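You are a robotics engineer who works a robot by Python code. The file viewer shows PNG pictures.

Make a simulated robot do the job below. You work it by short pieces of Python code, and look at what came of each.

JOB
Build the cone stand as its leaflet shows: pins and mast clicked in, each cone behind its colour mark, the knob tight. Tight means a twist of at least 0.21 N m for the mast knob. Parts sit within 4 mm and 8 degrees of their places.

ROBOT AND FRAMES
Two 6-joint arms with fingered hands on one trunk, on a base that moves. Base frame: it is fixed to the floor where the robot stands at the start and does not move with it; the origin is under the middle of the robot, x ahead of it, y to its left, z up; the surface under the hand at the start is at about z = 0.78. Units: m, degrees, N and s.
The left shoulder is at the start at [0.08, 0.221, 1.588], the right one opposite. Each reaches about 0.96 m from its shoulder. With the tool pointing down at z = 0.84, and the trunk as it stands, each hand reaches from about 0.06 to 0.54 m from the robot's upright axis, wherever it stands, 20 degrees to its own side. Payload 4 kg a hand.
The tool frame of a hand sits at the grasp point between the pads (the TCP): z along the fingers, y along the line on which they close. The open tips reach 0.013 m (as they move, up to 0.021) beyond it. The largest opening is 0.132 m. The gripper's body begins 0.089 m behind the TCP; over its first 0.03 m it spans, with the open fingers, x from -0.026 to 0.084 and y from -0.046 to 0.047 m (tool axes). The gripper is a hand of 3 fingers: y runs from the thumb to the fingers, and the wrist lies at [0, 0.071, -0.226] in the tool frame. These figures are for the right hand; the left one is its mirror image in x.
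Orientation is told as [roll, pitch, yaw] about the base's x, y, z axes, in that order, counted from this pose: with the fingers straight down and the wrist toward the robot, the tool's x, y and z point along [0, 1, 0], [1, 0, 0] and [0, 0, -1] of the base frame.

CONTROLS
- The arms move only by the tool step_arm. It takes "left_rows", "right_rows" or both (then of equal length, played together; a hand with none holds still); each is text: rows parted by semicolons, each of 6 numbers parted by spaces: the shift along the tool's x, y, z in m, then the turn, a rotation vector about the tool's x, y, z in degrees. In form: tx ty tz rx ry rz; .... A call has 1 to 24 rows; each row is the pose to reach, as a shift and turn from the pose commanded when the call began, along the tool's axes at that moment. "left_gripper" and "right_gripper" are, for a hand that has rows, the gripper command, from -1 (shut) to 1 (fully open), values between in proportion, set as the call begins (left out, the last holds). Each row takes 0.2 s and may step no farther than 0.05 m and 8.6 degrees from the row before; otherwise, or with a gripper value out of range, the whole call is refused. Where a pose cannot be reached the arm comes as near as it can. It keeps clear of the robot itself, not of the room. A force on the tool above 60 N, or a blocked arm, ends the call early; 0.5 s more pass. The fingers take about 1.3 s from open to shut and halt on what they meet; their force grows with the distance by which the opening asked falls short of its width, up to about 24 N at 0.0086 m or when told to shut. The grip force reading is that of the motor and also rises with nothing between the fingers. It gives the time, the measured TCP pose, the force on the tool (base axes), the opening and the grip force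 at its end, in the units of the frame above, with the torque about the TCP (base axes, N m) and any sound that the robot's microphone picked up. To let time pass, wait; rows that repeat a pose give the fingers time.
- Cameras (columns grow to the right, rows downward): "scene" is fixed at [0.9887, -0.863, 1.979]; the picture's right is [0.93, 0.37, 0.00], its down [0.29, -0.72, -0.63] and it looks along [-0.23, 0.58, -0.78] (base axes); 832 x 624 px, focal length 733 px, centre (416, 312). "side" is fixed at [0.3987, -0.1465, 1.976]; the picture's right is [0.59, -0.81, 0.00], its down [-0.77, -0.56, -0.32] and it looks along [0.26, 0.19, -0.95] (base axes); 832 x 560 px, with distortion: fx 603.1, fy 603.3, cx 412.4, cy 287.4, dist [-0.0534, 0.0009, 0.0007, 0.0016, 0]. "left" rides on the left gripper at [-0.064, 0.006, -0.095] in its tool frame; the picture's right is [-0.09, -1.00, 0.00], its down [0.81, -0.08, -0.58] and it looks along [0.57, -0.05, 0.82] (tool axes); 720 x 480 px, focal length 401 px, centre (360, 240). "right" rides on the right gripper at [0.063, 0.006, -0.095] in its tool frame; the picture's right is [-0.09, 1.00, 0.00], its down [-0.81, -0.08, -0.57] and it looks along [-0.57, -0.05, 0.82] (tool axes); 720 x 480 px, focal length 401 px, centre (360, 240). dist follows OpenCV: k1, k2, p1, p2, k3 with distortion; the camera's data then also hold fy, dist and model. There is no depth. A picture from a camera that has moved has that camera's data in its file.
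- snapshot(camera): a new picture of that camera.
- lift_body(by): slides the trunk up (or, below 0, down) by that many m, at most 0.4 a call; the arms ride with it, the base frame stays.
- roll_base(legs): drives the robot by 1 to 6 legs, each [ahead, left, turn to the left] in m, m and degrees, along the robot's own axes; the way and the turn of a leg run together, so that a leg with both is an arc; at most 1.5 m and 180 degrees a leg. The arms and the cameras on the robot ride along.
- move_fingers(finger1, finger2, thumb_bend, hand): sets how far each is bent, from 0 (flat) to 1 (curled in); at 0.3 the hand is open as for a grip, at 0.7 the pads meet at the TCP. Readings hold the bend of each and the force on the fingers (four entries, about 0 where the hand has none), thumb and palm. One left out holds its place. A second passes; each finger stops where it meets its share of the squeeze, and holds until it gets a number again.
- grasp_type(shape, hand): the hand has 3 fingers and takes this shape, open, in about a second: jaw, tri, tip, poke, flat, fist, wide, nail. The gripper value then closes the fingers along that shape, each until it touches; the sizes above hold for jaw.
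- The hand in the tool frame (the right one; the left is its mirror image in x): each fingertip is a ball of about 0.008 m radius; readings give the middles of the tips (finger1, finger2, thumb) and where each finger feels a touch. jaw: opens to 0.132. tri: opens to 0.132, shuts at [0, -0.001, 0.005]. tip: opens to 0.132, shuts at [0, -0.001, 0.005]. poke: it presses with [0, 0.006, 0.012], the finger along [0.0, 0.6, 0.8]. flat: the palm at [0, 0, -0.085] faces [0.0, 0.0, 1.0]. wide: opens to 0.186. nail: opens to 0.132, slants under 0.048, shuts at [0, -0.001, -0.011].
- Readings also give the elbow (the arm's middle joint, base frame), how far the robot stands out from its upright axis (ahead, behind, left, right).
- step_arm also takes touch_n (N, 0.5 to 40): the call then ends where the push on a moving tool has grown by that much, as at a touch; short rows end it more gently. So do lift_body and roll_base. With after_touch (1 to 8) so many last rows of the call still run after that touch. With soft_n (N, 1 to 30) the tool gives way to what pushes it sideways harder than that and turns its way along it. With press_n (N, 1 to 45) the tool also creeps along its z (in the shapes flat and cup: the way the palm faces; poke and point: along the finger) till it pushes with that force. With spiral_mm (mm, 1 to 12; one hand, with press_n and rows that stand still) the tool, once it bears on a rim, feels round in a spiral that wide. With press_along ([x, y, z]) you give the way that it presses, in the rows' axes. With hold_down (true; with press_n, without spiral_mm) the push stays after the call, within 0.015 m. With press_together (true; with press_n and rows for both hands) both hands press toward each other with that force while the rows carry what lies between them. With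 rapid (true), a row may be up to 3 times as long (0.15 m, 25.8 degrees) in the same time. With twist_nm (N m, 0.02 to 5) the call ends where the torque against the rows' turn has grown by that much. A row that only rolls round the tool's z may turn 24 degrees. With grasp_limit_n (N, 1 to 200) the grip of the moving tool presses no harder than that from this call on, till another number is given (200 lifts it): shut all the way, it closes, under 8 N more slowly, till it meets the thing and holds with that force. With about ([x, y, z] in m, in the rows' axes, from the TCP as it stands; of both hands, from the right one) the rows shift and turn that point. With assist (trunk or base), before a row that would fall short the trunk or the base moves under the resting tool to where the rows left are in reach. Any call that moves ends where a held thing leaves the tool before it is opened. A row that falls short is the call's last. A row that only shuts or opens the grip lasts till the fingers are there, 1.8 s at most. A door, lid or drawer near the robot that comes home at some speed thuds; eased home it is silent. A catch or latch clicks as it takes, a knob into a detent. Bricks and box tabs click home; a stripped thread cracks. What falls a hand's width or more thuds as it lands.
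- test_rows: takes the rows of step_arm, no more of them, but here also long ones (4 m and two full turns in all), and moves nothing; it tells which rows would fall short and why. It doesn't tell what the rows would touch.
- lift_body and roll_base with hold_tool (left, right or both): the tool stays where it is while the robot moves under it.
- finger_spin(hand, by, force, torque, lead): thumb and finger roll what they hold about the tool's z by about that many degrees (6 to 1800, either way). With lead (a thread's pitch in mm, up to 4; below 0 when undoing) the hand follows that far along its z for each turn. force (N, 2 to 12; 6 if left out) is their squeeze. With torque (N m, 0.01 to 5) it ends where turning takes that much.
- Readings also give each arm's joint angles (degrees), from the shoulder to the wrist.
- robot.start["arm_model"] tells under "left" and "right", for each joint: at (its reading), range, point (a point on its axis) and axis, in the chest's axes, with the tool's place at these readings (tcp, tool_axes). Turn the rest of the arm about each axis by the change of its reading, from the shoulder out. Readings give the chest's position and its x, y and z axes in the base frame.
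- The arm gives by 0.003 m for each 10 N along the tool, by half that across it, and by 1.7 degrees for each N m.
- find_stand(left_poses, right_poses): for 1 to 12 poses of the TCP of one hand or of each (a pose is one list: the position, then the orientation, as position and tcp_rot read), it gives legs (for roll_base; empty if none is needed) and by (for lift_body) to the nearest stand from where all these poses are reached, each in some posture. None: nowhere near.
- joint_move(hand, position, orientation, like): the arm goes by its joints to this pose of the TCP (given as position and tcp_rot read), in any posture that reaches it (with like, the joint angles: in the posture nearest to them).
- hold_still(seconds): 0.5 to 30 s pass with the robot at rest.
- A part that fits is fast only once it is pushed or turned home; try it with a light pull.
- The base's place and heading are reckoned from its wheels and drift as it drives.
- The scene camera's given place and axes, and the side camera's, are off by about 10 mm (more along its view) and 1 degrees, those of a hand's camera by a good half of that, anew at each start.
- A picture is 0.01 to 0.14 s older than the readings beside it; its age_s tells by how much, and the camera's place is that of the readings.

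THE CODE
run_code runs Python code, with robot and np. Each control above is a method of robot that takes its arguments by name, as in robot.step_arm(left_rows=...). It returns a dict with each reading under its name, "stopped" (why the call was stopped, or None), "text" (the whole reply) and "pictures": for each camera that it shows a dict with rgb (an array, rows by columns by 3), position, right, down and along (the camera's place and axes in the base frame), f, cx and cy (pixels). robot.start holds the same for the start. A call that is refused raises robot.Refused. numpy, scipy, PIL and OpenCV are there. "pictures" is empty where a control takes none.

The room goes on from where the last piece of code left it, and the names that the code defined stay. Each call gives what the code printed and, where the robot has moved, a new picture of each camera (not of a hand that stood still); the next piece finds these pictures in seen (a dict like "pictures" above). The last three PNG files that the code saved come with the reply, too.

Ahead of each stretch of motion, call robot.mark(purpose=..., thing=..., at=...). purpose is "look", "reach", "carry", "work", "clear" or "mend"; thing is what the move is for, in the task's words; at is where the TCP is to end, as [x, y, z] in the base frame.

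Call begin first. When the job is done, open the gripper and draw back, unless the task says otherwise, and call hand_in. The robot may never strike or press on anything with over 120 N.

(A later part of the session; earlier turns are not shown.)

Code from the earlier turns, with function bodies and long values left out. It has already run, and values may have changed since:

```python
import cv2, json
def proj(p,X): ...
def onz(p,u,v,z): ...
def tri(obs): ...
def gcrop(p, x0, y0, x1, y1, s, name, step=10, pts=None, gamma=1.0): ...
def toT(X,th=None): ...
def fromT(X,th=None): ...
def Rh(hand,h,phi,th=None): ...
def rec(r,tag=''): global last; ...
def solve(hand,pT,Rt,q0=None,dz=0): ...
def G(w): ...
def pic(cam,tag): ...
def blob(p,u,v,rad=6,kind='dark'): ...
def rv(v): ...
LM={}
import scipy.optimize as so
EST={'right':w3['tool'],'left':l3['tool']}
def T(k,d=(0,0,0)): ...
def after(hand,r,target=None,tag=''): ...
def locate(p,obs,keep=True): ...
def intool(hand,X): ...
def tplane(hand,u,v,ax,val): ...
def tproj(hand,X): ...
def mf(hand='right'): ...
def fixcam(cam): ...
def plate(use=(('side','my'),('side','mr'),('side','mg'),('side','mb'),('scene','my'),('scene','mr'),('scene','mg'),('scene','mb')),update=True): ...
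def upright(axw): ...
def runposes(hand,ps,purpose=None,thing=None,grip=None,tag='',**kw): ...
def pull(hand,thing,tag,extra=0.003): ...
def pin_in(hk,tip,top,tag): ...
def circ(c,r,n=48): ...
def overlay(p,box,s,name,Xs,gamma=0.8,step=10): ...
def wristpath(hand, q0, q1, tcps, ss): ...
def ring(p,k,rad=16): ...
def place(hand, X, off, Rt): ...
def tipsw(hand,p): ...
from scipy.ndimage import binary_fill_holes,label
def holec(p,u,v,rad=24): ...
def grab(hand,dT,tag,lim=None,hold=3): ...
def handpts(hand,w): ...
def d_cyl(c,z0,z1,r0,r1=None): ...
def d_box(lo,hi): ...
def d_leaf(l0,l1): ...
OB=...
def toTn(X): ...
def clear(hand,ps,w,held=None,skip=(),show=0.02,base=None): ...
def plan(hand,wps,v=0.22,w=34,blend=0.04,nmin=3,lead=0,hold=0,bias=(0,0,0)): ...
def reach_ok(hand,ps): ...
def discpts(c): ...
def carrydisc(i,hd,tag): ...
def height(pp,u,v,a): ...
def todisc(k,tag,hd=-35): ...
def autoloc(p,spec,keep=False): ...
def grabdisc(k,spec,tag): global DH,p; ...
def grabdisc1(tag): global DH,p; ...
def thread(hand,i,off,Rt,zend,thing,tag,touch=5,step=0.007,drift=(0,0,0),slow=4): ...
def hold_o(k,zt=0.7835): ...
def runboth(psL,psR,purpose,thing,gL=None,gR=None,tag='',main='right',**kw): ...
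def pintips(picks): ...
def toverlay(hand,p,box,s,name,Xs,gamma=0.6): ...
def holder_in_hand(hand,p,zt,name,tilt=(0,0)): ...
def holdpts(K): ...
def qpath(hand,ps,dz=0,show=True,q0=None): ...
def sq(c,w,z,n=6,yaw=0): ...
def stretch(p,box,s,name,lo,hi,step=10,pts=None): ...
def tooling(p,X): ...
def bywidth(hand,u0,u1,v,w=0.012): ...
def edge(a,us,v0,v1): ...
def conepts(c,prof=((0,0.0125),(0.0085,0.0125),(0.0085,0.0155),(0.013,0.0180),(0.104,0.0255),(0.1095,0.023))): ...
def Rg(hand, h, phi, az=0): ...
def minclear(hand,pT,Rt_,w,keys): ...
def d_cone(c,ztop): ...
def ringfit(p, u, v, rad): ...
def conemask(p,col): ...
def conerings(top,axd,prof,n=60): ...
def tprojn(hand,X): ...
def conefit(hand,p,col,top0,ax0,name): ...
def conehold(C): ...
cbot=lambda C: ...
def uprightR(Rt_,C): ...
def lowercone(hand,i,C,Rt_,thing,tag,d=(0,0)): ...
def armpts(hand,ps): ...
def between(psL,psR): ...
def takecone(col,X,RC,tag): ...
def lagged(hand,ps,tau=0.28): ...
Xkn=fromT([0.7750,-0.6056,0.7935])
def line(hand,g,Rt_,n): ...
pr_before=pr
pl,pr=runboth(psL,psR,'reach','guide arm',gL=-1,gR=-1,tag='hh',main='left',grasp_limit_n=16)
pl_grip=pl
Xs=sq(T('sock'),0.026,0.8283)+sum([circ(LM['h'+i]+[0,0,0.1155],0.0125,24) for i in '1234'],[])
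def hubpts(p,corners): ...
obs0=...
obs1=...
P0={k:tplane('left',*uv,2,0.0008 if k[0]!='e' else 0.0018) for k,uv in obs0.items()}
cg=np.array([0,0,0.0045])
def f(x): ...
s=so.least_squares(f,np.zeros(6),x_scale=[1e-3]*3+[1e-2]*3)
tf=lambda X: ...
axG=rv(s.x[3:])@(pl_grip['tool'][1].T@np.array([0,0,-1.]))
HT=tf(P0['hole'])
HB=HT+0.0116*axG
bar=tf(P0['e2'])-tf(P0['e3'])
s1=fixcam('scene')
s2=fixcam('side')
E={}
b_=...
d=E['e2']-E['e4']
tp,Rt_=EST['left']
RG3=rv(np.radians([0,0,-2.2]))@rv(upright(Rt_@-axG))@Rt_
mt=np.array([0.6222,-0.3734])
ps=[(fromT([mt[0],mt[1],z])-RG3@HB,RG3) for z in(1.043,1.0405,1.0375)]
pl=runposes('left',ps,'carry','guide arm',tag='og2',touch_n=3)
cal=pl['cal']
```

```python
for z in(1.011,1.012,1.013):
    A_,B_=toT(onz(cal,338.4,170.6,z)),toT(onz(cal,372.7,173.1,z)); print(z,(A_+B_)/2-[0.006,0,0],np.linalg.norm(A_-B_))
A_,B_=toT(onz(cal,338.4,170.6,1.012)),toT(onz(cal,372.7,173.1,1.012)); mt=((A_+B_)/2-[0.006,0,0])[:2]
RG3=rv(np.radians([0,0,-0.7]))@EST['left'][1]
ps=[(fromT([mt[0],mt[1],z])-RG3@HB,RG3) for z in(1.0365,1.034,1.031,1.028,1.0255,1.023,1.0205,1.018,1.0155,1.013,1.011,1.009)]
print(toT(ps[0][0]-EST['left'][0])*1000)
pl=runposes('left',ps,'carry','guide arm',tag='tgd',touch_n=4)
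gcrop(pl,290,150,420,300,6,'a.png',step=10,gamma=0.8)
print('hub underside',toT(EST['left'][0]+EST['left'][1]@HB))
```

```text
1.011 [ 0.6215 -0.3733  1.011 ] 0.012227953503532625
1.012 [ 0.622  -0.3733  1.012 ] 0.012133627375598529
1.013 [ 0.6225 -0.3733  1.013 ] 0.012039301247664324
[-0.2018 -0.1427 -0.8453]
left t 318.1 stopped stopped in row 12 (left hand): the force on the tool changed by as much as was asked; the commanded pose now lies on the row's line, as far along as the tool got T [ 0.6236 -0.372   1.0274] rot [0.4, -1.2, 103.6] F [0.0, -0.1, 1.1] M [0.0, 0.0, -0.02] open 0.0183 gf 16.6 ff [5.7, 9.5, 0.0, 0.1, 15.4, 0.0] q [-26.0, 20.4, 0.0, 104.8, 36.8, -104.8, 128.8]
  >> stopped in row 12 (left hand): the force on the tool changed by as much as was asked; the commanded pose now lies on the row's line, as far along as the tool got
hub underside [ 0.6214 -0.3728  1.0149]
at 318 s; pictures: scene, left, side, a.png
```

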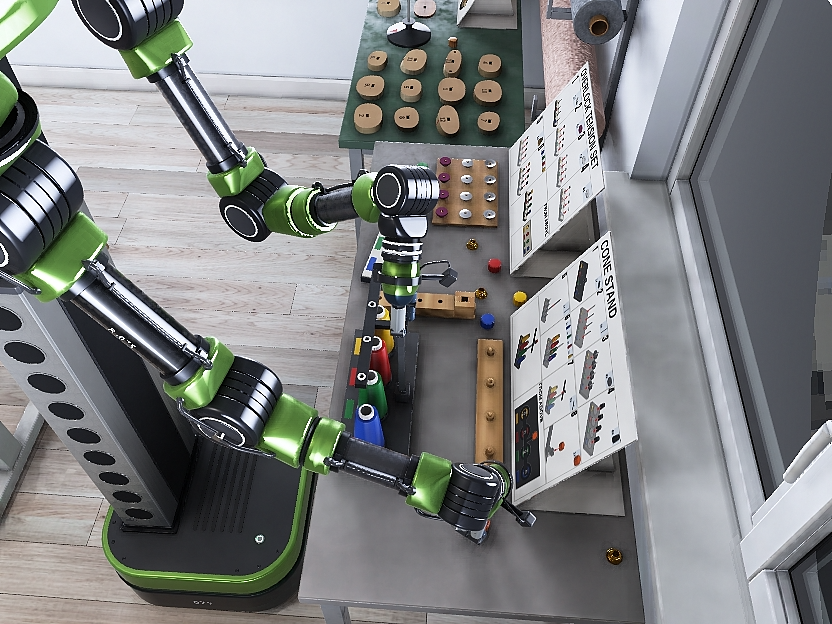

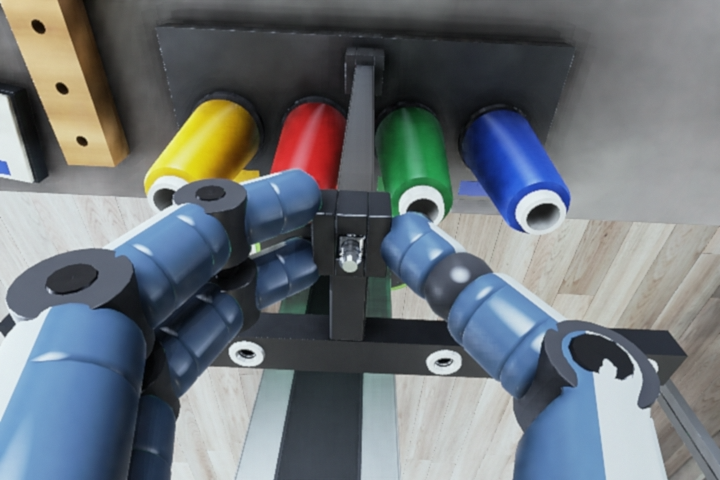

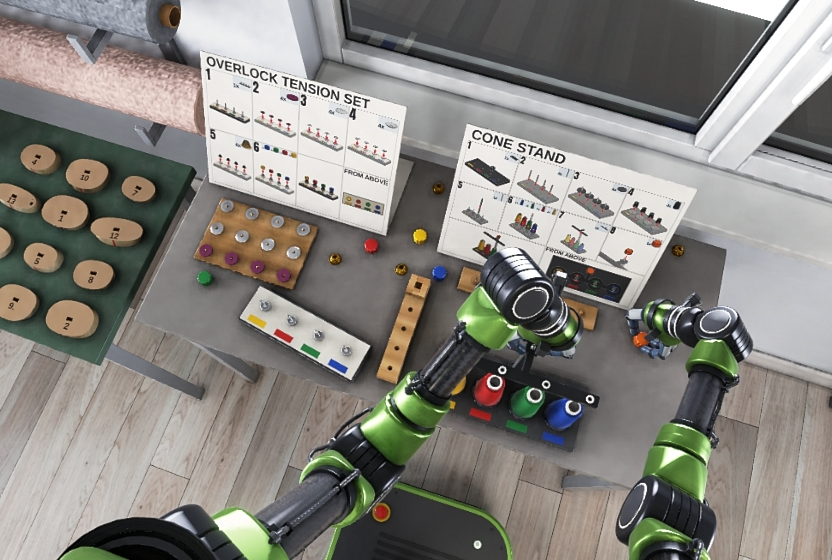

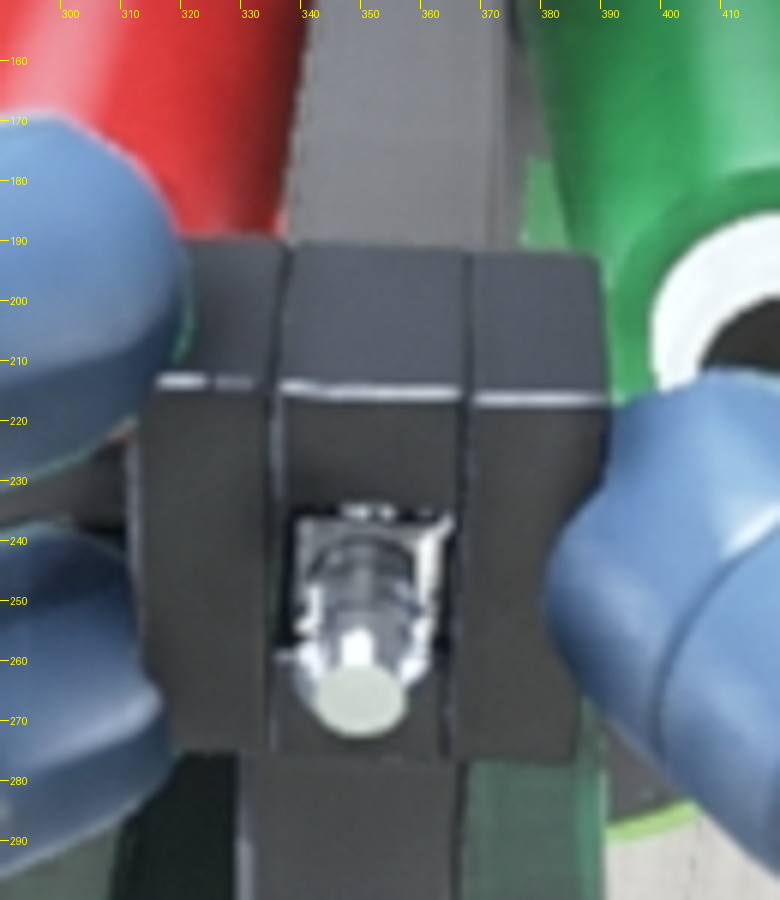

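```python
tp,Rt_=EST['left']; cal=pl['cal']; zH=toT(tp+Rt_@HT)[2]; Hc=toT(onz(cal,350.5,247.2,zH)); print('hub top centre',Hc)
for dz in(0.006,0.008,0.010): print(dz,toT(onz(cal,349.6,266.6,zH+dz))-Hc)
OB['guide']=d_box((0.5585,-0.495,1.012),(0.581,-0.25,1.025)); OB['hub']=d_box((0.58,-0.384,1.013),(0.633,-0.362,1.0265))
cl=toT(tp); RL0=Rt_
psL=plan('left',[([cl[0]+0.002,cl[1],1.075],RL0),([0.63,-0.25,1.09],Rh('left',0,12)),([0.62,-0.04,1.05],Rh('left',5,35))],v=0.16,w=34,blend=[0.025,0.05],lead=1)
clear('left',psL,0.04,show=0.04); qq=qpath('left',psL,show=False); print(len(psL),qq.min(0),qq.max(0))
KB=intool('right',Xkn); KB=np.array([0.0,0.0022,intool('right',fromT([0.775,-0.6056,0.783]))[2]]); print(KB)
cr=toT(EST['right'][0]); Rr0=EST['right'][1]; RN2=Rh('right',-30,0)
stud=fromT([Hc[0],Hc[1],zH+0.008]); g=place('right',stud+[0,0,0.036],KB,RN2); print(g)
psR=plan('right',[([cr[0]-0.003,cr[1],0.90],Rr0),([0.69,-0.56,1.085],RN2),([g[0]+0.004,g[1]-0.01,g[2]+0.018],RN2),(g,RN2)],v=0.14,w=34,blend=[0.05,0.07,0.02],lead=2)
heldK=np.array([[*(KB+[0.009*np.cos(t),0.009*np.sin(t),-0.006]),0.0065] for t in np.linspace(0,6.28,10)])
clear('right',psR,0.025,held=heldK,skip=('knob','table'),show=0.05); qq=qpath('right',psR,show=False); print(len(psR),qq.min(0),qq.max(0)); between(psL,psR)
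```

```text
hub top centre [ 0.6217 -0.3731  1.0265]
0.006 [-0.0022 -0.0001  0.006 ]
0.008 [-0.0005 -0.0002  0.008 ]
0.01 [ 0.0011 -0.0002  0.01  ]
clearance mm (row): {'mast': (np.float64(12.7), np.float64(1.5)), 'guide': (np.float64(22.9), np.float64(0.2)), 'hub': (np.float64(7.7), np.float64(0.2))}
17 [ -25.7376   -2.4636    0.      103.7665   37.073  -112.3346   81.6735] [  23.0332   23.996     0.      131.9817   50.5487 -103.1805  131.8468]
[0.     0.0022 0.015 ]
[ 0.6228 -0.3712  1.0855]
clearance mm (row): {'leaf1': (np.float64(34.9), np.float64(0.2)), 'mast': (np.float64(35.0), np.float64(24.0)), 'hub': (np.float64(43.5), np.float64(24.0))}
24 [ -16.1636   16.7357    0.       51.4969   26.8738 -110.9868   97.4466] [ 13.3298  28.9408   0.     122.3597  40.3838 -71.3925 152.2674]
arm gap mm [143, 143, 145, 157, 178, 202, 229, 256, 283, 310, 332, 349, 360, 365, 364, 355, 341, 316, 293, 272, 253, 237, 223, 214]
at 318 s; pictures: none, as the robot has not moved
```

```python
stud=fromT([Hc[0],Hc[1],zH+0.0086]); LM['stud']=stud; LM['hubtop']=fromT(Hc)
pr_grip=pr
psL=list(psL)+[psL[-1]]*(len(psR)-len(psL))
pl,pr=runboth(psL,psR,'carry','mast knob',gL=G(0.04),tag='okn',main='right'); del OB['knob']
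overlay(pr,(260,60,460,300),4.2,'a.png',sq(Hc,0.021,Hc[2])+circ(stud,0.0021,12),step=10,gamma=0.8)
```

```text
reading-target mm [ 0.2  2.7 -2.2] deg [-0.28 -0.24 -0.04]
left t 325.1 stopped None T [ 0.6203 -0.0361  1.048 ] rot [-35.2, 0.3, 111.2] F [-0.8, -1.1, 0.5] M [0.01, 0.0, -0.01] open 0.0395 gf 0.0 ff [0.0, 0.0, 0.0, 0.0, 0.1, 0.0] q [23.4, -3.0, 0.0, 131.2, 50.9, -103.1, 81.2]
   reading-target mm [ 0.5  1.  -1.2] deg [ 0.12 -0.03  0.04]
right t 325.1 stopped None T [ 0.6236 -0.3704  1.083 ] rot [0.0, 0.1, -103.7] F [-0.4, 0.0, -0.8] M [0.01, 0.01, 0.0] open 0.0236 gf 15.6 ff [7.4, 7.3, 0.0, 0.0, 13.8, 0.1] q [-16.0, 16.1, 0.0, 122.7, 27.2, -105.2, 152.1]
at 325 s; pictures: scene, right, left, side, a.png
```

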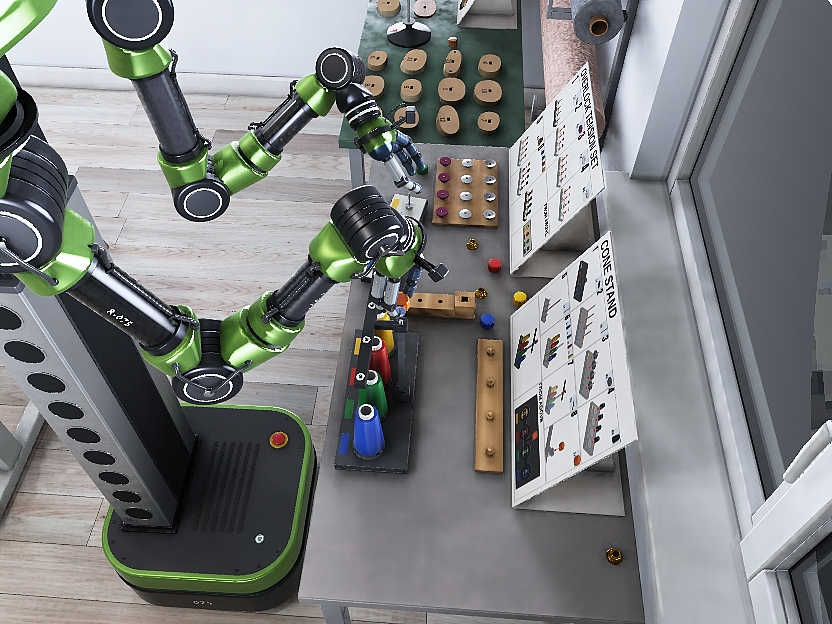

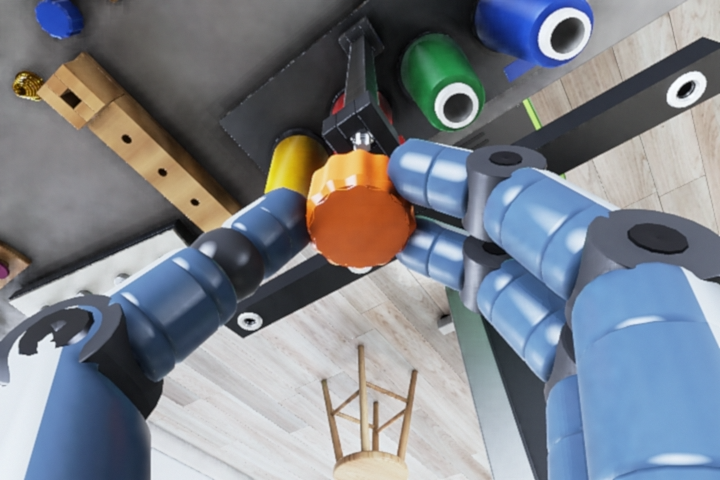

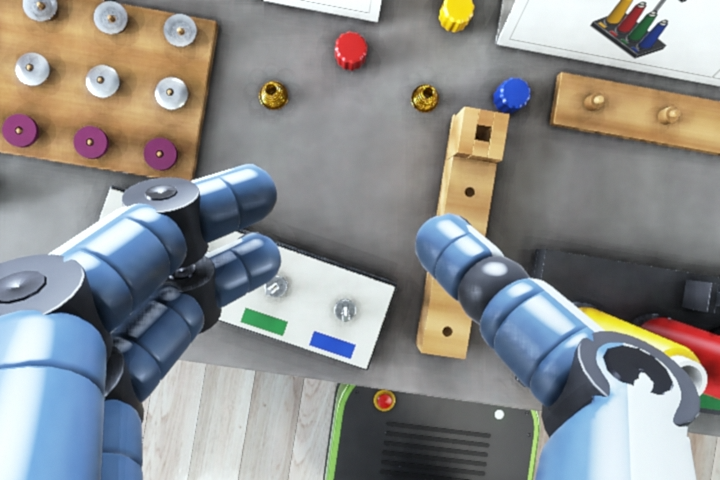

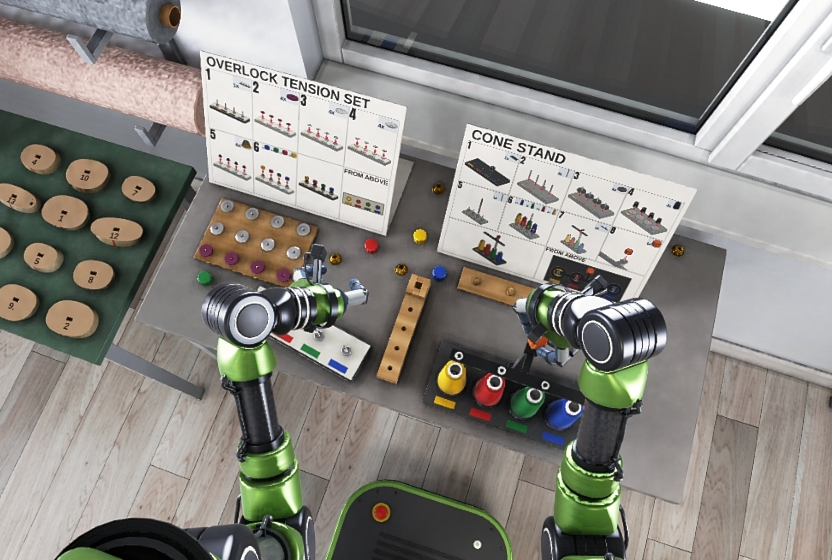

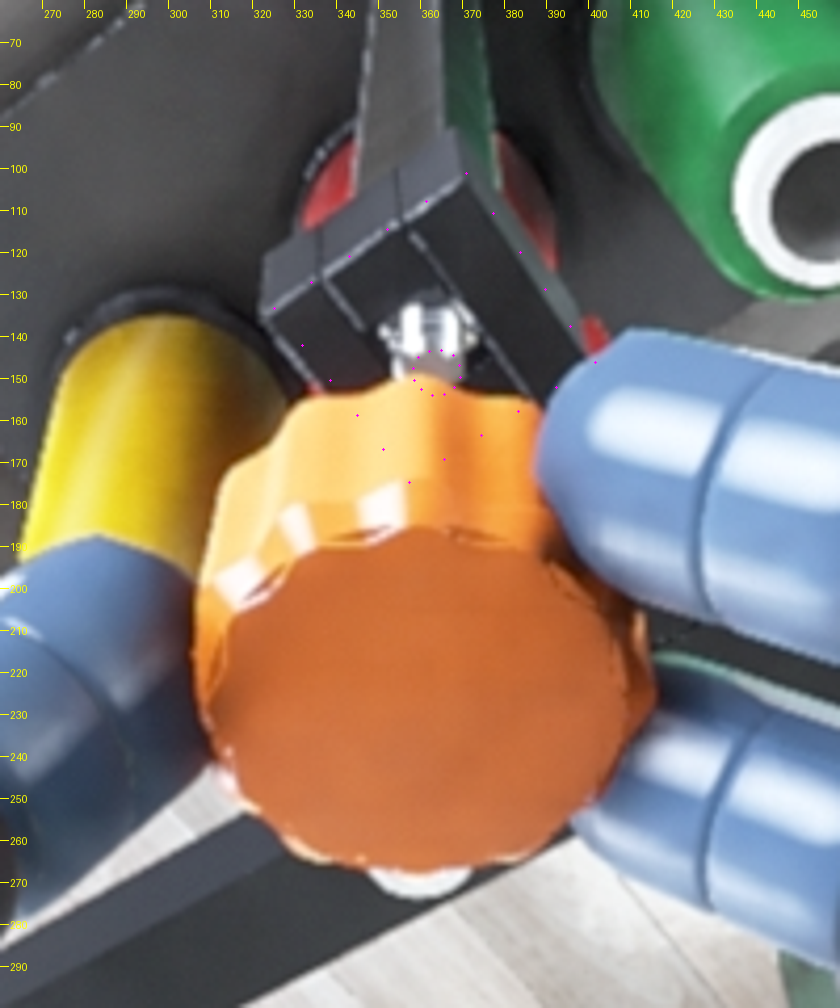

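```python
def knobsup(p):
    a=p['rgb'].astype(float)+1; r,g,b=a[...,0],a[...,1],a[...,2]
    s_=np.minimum(r-b-45,(r-g)*2-20); s_[:140]=-50; s_[:,:296]=-50; s_[290:]=-50; s_[:,430:]=-50
    m=cv2.resize(s_,None,fx=4,fy=4,interpolation=cv2.INTER_LINEAR)>0; m=binary_fill_holes(m); lb,n=label(m); m=lb==lb[230*4,360*4]
    return (np.argwhere(m)[:,::-1]+0.5)/4
def knobmodel(x,r=0.015,H=0.0150):
    Rk=rv([x[3],x[4],0]); t=x[5]+np.arange(12)*np.pi/6; t=np.concatenate([t-0.05,t,t+0.05]); rr=r*np.repeat([0.993,1,0.993],12)
    ring=np.c_[rr*np.cos(t),rr*np.sin(t),0*t]
    return np.r_[ring,ring-[0,0,H]]@Rk.T+x[:3]
def knobfit(p,angs,x0,free,**kw):
    P=knobsup(p); D=np.c_[np.cos(np.radians(angs)),np.sin(np.radians(angs))]; h=(P@D.T).max(0)
    def f(y):
        x=np.array(x0,float); x[free]=y[:len(free)]; k=dict(kw)
        if len(y)>len(free): k=dict(r=y[-2],H=y[-1])
        return np.r_[(tprojn('right',knobmodel(x,**k))@D.T).max(0)-h,(x[3:5]-np.array(x0)[3:5])/0.03]
    best=None
    for th in np.arange(0,0.52,0.09):
        x0=np.array(x0,float); x0[5]=th; y0=np.r_[x0[free],[] if kw else [0.015,0.015]]
        s=so.least_squares(f,y0,x_scale=1e-3,loss='soft_l1')
        if best is None or s.cost<best.cost: best=s
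    x=np.array(x0,float); x[free]=best.x[:len(free)]; print('rms',np.sqrt((best.fun**2).mean()).round(2),np.round(x[:3]*1000,2),np.round(np.degrees(x[3:]),1),best.x[len(free):]); return x,best.x[len(free):]
zb=tooling(pr_before,fromT([0.775,-0.6056,0.783]))[2]; print(zb)
x0,sh=knobfit(pr_before,np.arange(0,360,5),[0,0.0015,zb,0,0,0],[0,1,5])
angs=np.r_[np.arange(-8,12,4),np.arange(50,130,4),np.arange(232,295,4)]
xk,_=knobfit(pr,angs,[x0[0],x0[1],zb+0.0002,0,0,0],[0,1,3,4,5],r=sh[0],H=sh[1])
toverlay('right',pr,(290,120,430,290),6,'a.png',knobmodel(xk,*sh),gamma=1)
cal=pr['cal']
for z in(1.0255,1.0265,1.0275):
    A_,B_=toT(onz(cal,324,133.5,z)),toT(onz(cal,370.7,101.3,z)); e=(A_-B_)/np.linalg.norm(A_-B_); print(z,(A_+B_)/2-0.0107*np.array([e[1],-e[0],0]),np.linalg.norm(A_-B_),e)
for k,uv in(('g1',(249.5,321)),('g4',(686,90))):
    uv=blob(pr,*uv,26,'ring'); LM[k]=onz(cal,*uv,1.025); print(k,uv,T(k))
gcrop(pr,310,80,410,165,10,'b.png',step=5,gamma=0.9)
```

```text
0.01490465858948383
rms 0.95 [-1.37  1.21 14.9 ] [0.  0.  9.1] [0.0151 0.0148]
rms 12.02 [-0.55  0.44 15.1 ] [ 3.6 -1.8  5.4] []
1.0255 [ 0.6215 -0.3725  1.0255] 0.021419727174652015 [0.0119 0.9999 0.    ]
1.0265 [ 0.6217 -0.3727  1.0265] 0.021275627411766886 [0.0119 0.9999 0.    ]
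1.0275 [ 0.622  -0.3729  1.0275] 0.021131527648881588 [0.0119 0.9999 0.    ]
g1 (250.98707588912725, 330.42632083244393) [ 0.5683 -0.2616  1.025 ]
g4 (687.9537835214561, 92.60246606526827) [ 0.5686 -0.4787  1.025 ]
at 325 s; pictures: a.png, b.png
```

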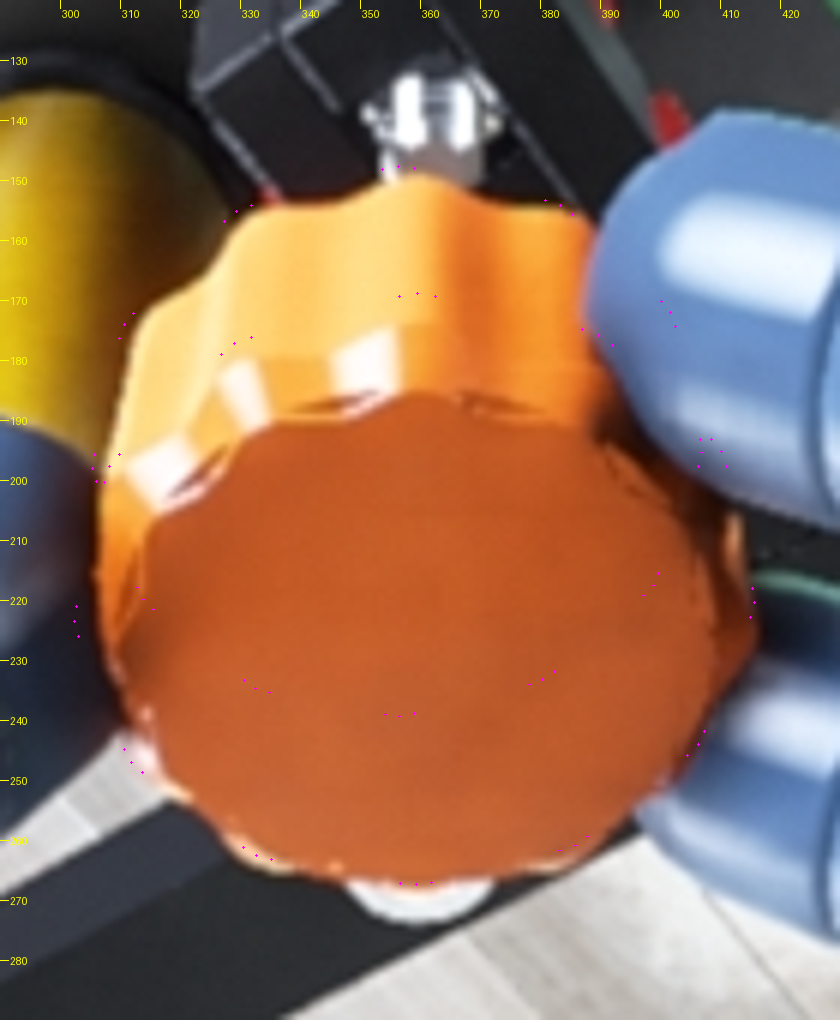

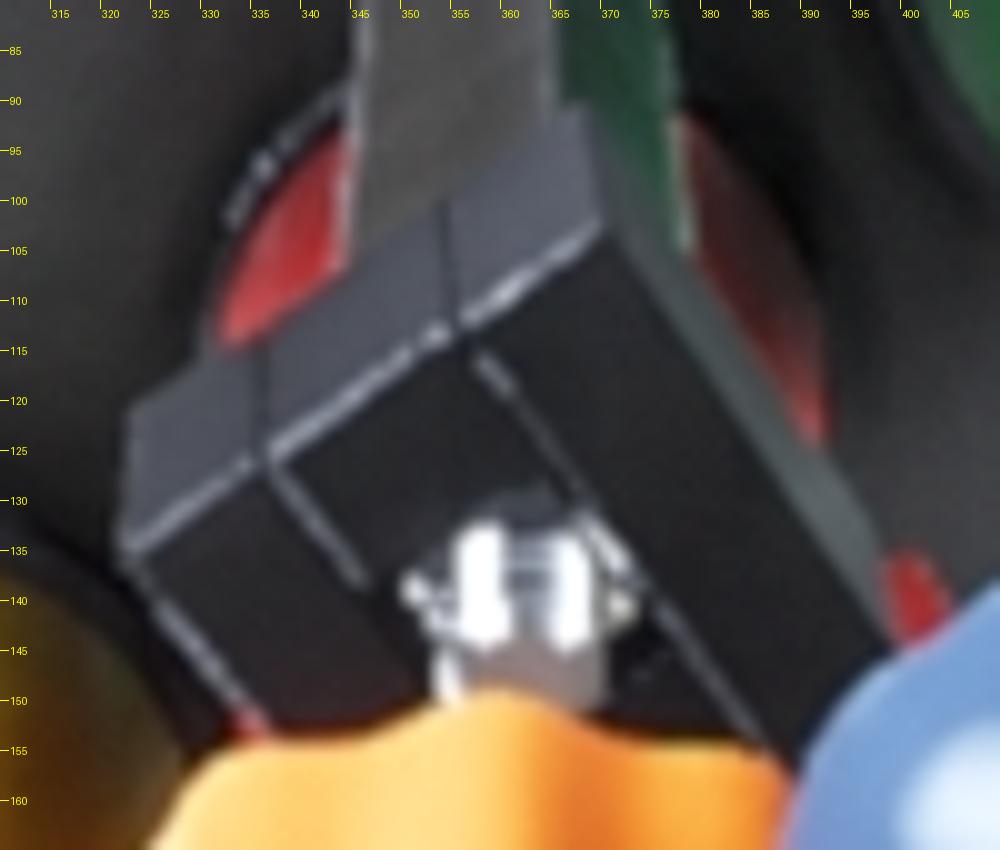

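```python
q_=dict(pr); a=pr['rgb'].copy(); a[:168,:326]=0; a[:196,:309]=0; a[:148]=0; a[:150,385:]=0; a[:156,330:338][:153-0]=a[:156,330:338][:153]*0; q_['rgb']=a
angs=np.r_[np.arange(-8,12,4),np.arange(50,130,4),np.arange(240,295,4)]
xk,_=knobfit(q_,angs,[x0[0],x0[1],zb+0.0002,0,0,0],[0,1,3,4,5],r=sh[0],H=sh[1])
toverlay('right',pr,(290,120,430,290),6,'a.png',knobmodel(xk,*sh),gamma=1)
A_,B_=toT(onz(cal,322.2,135.8,1.0265)),toT(onz(cal,370.5,101.5,1.0265)); e=(A_-B_)/np.linalg.norm(A_-B_); w_=np.linalg.norm(A_-B_); hcR=(A_+B_)/2-0.0107*np.array([e[1],-e[0],0]); print(hcR,w_,e)
for z in(1.0265,1.031,1.0335): print(z,proj(cal,fromT([hcR[0],hcR[1],z])))
tp,Rt_=EST['right']; print('knob underside',toT(tp+Rt_@xk[:3]))
```

```text
rms 1.26 [-0.96  1.14 15.1 ] [ 1.1 -1.7  8.3] []
[ 0.6215 -0.3723  1.0265] 0.022293627983726205 [-0.0022  1.      0.    ]
1.0265 [362.2796 141.6403]
1.031 [362.3095 146.1346]
1.0335 [362.3267 148.7279]
knob underside [ 0.6217 -0.3711  1.0697]
at 325 s; pictures: a.png
```

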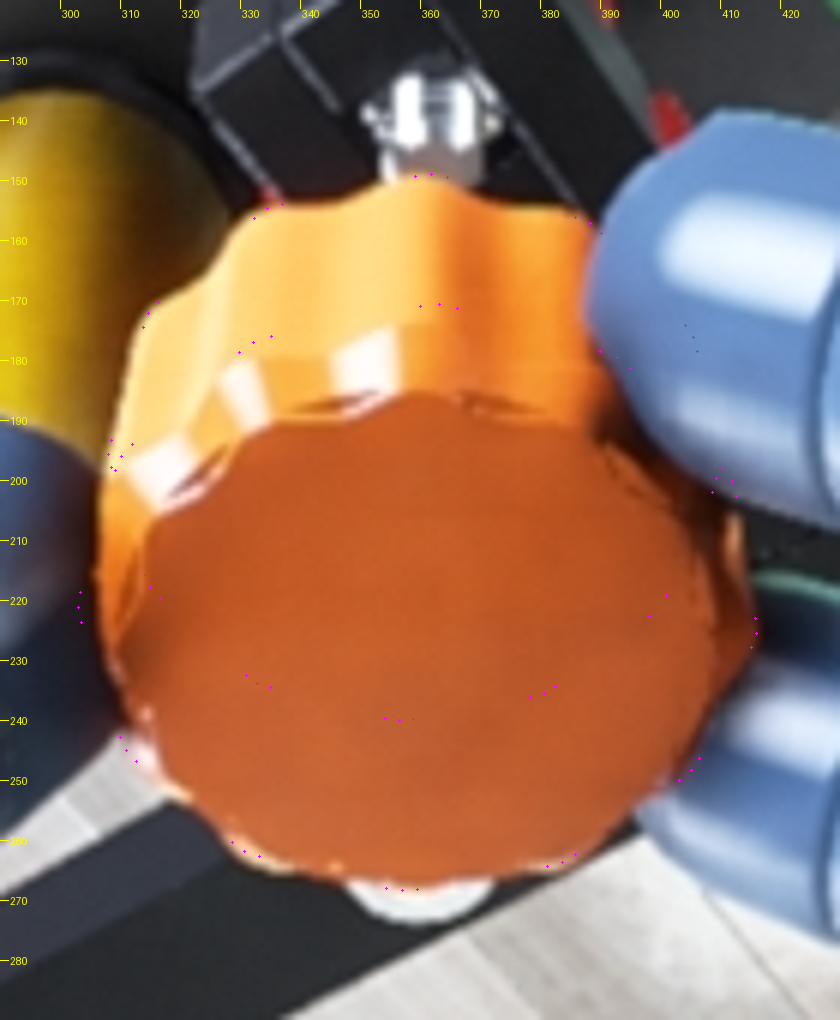

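```python
print(last['chest position'])
for dz in(0,0.08,0.16):
    ok=[]
    for sg in(1,-1):
        q=np.array(last['right_joint angles'])
        for h in np.arange(-30,-30+sg*200,sg*5):
            q,e=solve('right',[0.6215,-0.3723,1.046],Rh('right',h,0),q,dz)
            if e>0.0005: break
            ok.append((int(h),np.round(q[[0,1,3,4,5,6]]).tolist()))
    ok.sort(); print(dz,ok[0],ok[len(ok)//2],ok[-1])
import pydoc
print([m for m in dir(robot) if not m.startswith('_')])
print(robot.finger_spin.__doc__)
```

```text
[0.2134, -0.2795, 1.4277]
0 (-55, [-20.0, 11.0, 122.0, 9.0, -94.0, 170.0]) (-25, [-15.0, 13.0, 119.0, 30.0, -101.0, 145.0]) (5, [-13.0, 17.0, 112.0, 44.0, -114.0, 124.0])
0.08 (-55, [-20.0, 4.0, 115.0, 9.0, -80.0, 167.0]) (-20, [-15.0, 8.0, 111.0, 31.0, -92.0, 134.0]) (20, [-13.0, 14.0, 102.0, 44.0, -114.0, 103.0])
0.16 (-60, [-21.0, 1.0, 105.0, 6.0, -66.0, 171.0]) (-15, [-14.0, 5.0, 100.0, 34.0, -84.0, 123.0]) (35, [-14.0, 14.0, 88.0, 41.0, -113.0, 82.0])
['Refused', 'start']
None
at 325 s; pictures: none, as the robot has not moved
```

```python
robot.mark(purpose='carry',thing='mast knob',at=[float(x) for x in EST['right'][0]])
r=robot.lift_body(by=0.15,hold_tool='both')
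pl=after('left',r,None,'lb'); pr=after('right',r,None,'lb'); print(last['chest position'])
cal=pr['cal']; overlay(pr,(260,60,460,300),4,'a.png',sq(hcR,0.0215,1.0265),step=10,gamma=0.8)
```

```text
left t 327.9 stopped None T [ 0.6202 -0.0359  1.0476] rot [-35.2, 0.4, 111.2] F [0.2, -1.0, -0.6] M [0.03, -0.02, -0.01] open 0.0395 gf 0.1 ff [0.0, 0.0, 0.0, 0.0, 0.1, 0.1] q [23.5, -10.6, 0.0, 112.2, 49.3, -85.8, 60.8]
right t 327.9 stopped None T [ 0.6225 -0.3693  1.0826] rot [-0.1, 0.1, -103.7] F [0.3, -1.0, 0.5] M [0.03, 0.02, -0.01] open 0.0239 gf 15.8 ff [7.2, 7.3, 0.0, 0.0, 13.8, 0.1] q [-15.9, 4.4, 0.0, 109.4, 26.4, -83.0, 140.9]
[0.2133, -0.2796, 1.5762]
at 328 s; pictures: scene, side, a.png
```

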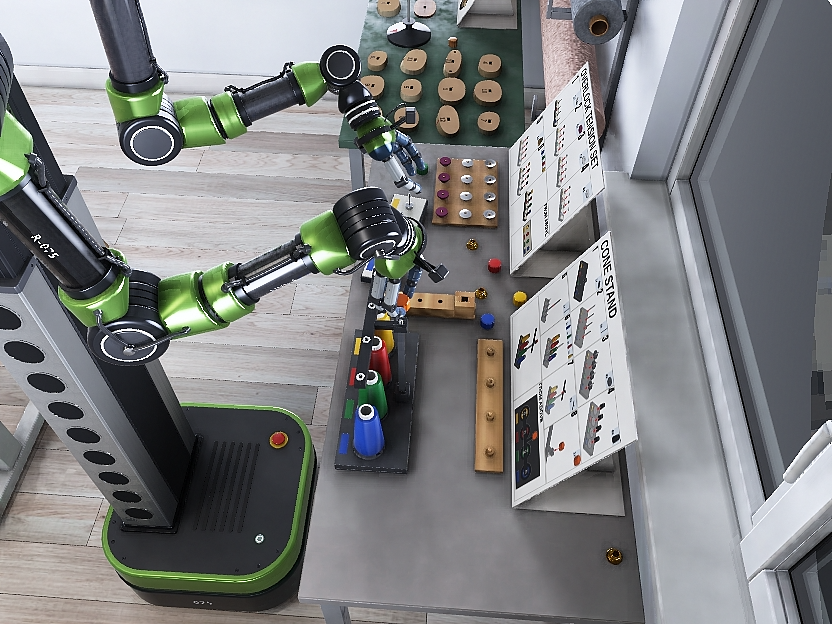

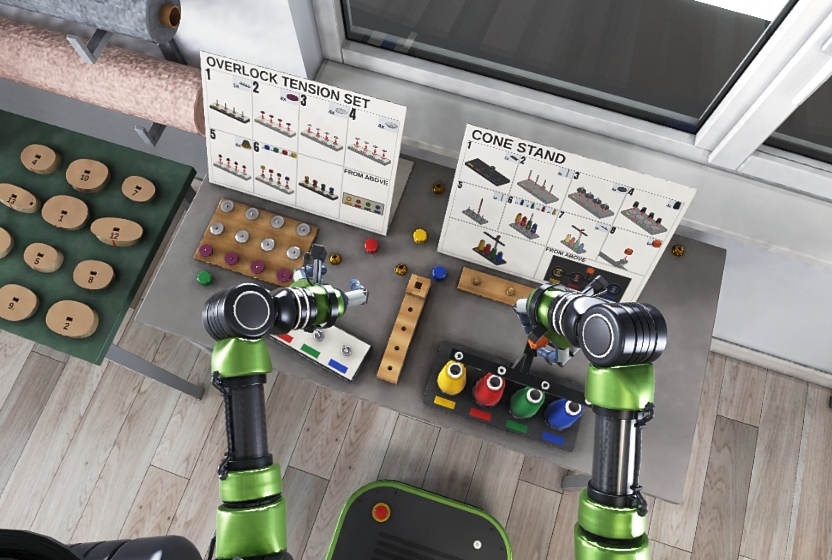

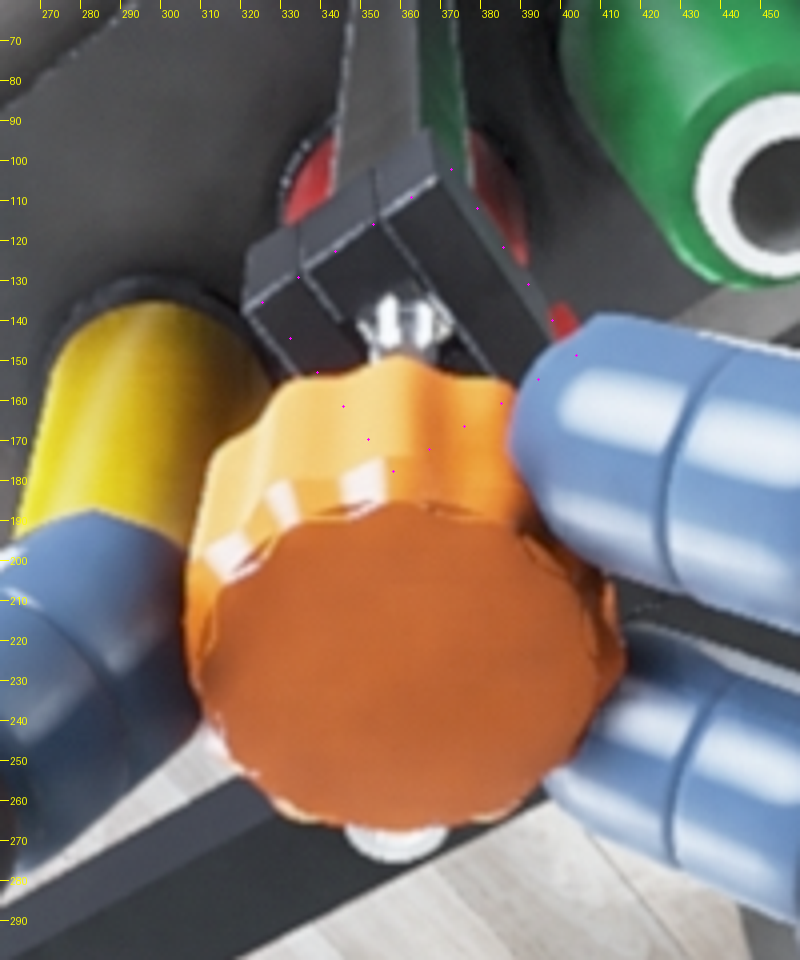

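```python
pk=pic('right','okn')
LM['hA']=onz(pk['cal'],322.2,135.8,1.0265); LM['hB']=onz(pk['cal'],370.5,101.5,1.0265)
u1=blob(pk,*blob(pk,249.5,321,15,'ring'),15,'ring'); LM['g1']=onz(pk['cal'],*u1,1.025); print(u1,T('g1'),T('g4'),T('hA'),T('hB'))
KB=xk[:3].copy()
RS=Rh('right',22,0)
locate(pr,[('hA',(320.8,137.5),0.7),('hB',(369,103.5),0.7)],keep=False)
g=place('right',fromT([hcR[0],hcR[1],1.043]),KB,RS)
psR=plan('right',[(g+[0,0,0.014],RS),(g,RS)],v=0.04,w=34,blend=0.004); qq=qpath('right',psR,show=False); print(len(psR),qq.min(0),qq.max(0))
if reach_ok('right',psR):
    pr=runposes('right',psR,'carry','mast knob',tag='okn2')
    LM['g2']=LM['g1']*2/3+LM['g4']/3; LM['g3']=LM['g1']/3+LM['g4']*2/3
    overlay(pr,(0,0,720,480),1.5,'a.png',[LM[k] for k in('hA','hB','g1','g2','g3','g4')],step=50)
    overlay(pr,(290,90,440,280),5,'b.png',[LM[k] for k in('hA','hB')]+sq(hcR,0.022,1.0145,2),step=10,gamma=0.8)
```

```text
(250.5491966074639, 322.9460215389974) [ 0.5726 -0.2655  1.025 ] [ 0.5686 -0.4787  1.025 ] [ 0.6322 -0.3611  1.0265] [ 0.6323 -0.3834  1.0265]
located T [ 0.6231 -0.3711  1.0835] shift mm [-0.5 -1.5  0. ] [-0.02  0.   -0.  ] {'hA': [-0.0, 0.2], 'hB': [0.3, -0.2]}
13 [ -15.5435    5.395     0.       94.4684   27.9018 -109.5403   95.5088] [-13.1469  13.0389   0.     108.0279  42.5188 -84.1001 138.3432]
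   reading-target mm [-1.3  1.2  0.1] deg [-0.21 -0.08 -0.06]
right t 330.9 stopped None T [ 0.6209 -0.3703  1.0577] rot [0.0, -0.2, -51.7] F [0.7, 0.2, 0.3] M [0.0, 0.02, -0.01] open 0.0239 gf 16.2 ff [7.6, 7.7, 0.0, 0.0, 14.2, 0.0] q [-13.4, 11.9, 0.0, 95.8, 41.9, -108.2, 95.9]
at 331 s; pictures: scene, right, side, a.png, b.png
```

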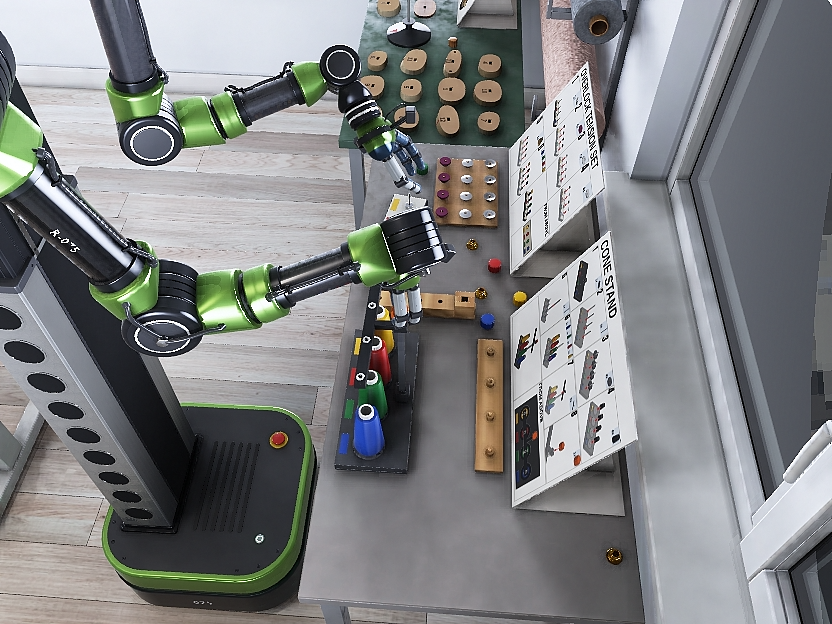

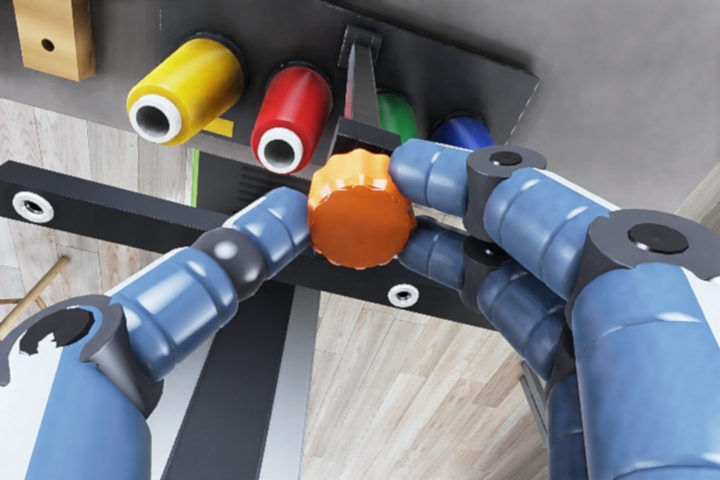

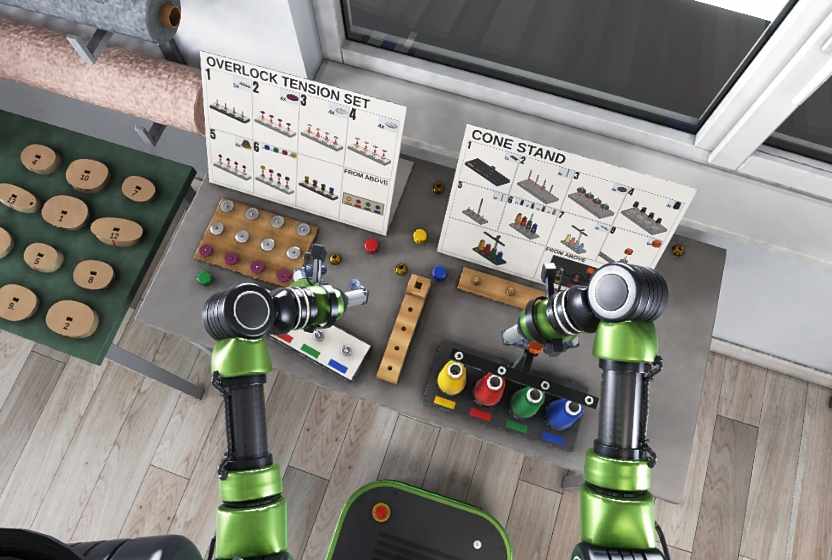

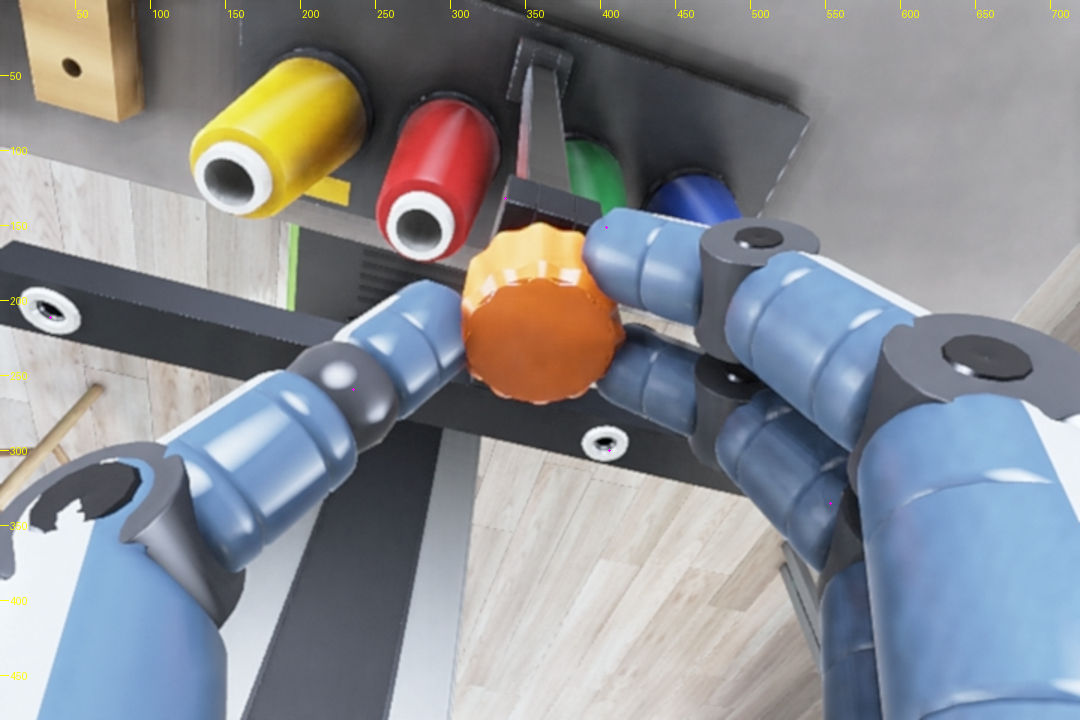

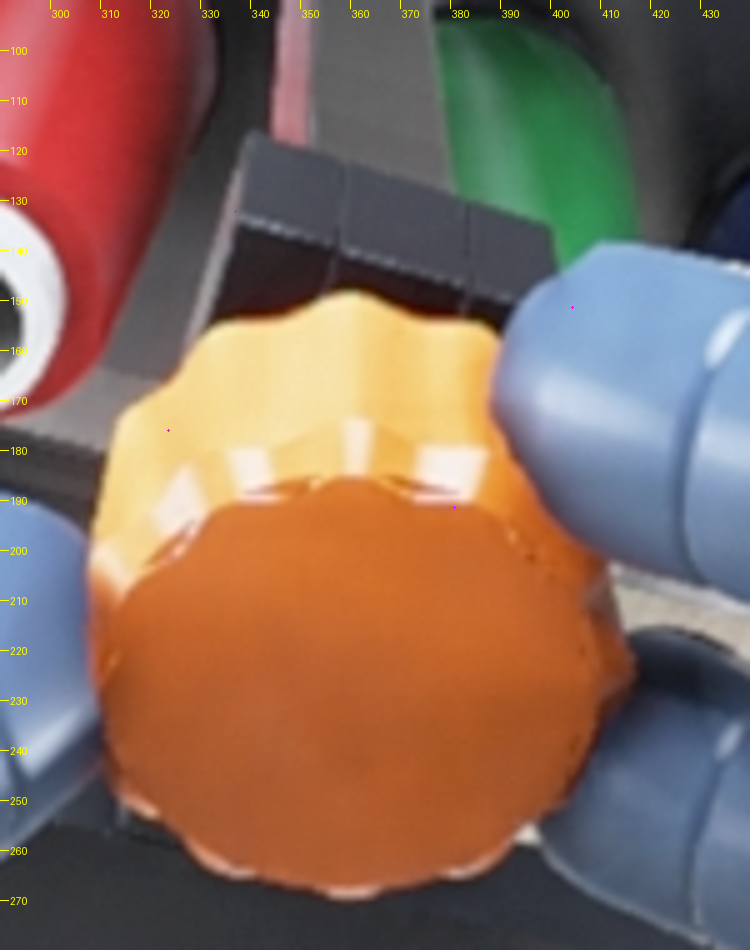

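```python
LM['hAb']=LM['hA']-[0,0,0.012]; LM['hBb']=LM['hB']-[0,0,0.012]
locate(pr,[('hA',(336.6,132.7),0.7),('hAb',(339.3,116.2),1.0),('hBb',(399.8,135.4),1.0)],keep=False)
print('knob underside',toT(EST['right'][0]+EST['right'][1]@KB),hcR)
ps=[(fromT([hcR[0],hcR[1],z])-RS@KB,RS) for z in(1.042,1.040,1.038,1.036,1.0345,1.033,1.0315,1.030,1.0285,1.027)]
print(toT(ps[0][0]-EST['right'][0])*1000)
pr=runposes('right',ps,'carry','mast knob',tag='tkn',touch_n=2.5)
print('knob underside',toT(EST['right'][0]+EST['right'][1]@KB))
overlay(pr,(290,90,440,280),5,'b.png',[LM[k] for k in('hA','hB','hAb','hBb')],step=10,gamma=0.8)
```

```text
located T [ 0.6209 -0.3704  1.0585] shift mm [ 0.1 -0.7  0.2] [-0.02  0.01 -0.01] {'hA': [0.1, -2.1], 'hAb': [-1.0, 1.8], 'hBb': [1.1, 0.9]}
knob underside [ 0.6204 -0.3718  1.0434] [ 0.6215 -0.3723  1.0265]
[ 1.1331 -0.4948 -1.3455]
right t 333.2 stopped stopped in row 9 (right hand): the force on the tool changed by as much as was asked; the commanded pose now lies on the row's line, as far along as the tool got T [ 0.6214 -0.3706  1.0453] rot [0.1, -0.2, -51.7] F [-1.6, 1.5, 0.0] M [-0.02, 0.01, -0.01] open 0.0239 gf 16.0 ff [7.4, 7.5, 0.0, 0.0, 15.0, 0.0] q [-13.3, 11.5, 0.0, 94.2, 41.5, -106.8, 94.3]
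  >> stopped in row 9 (right hand): the force on the tool changed by as much as was asked; the commanded pose now lies on the row's line, as far along as the tool got
knob underside [ 0.6209 -0.3726  1.0315]
at 333 s; pictures: scene, right, side, b.png
```

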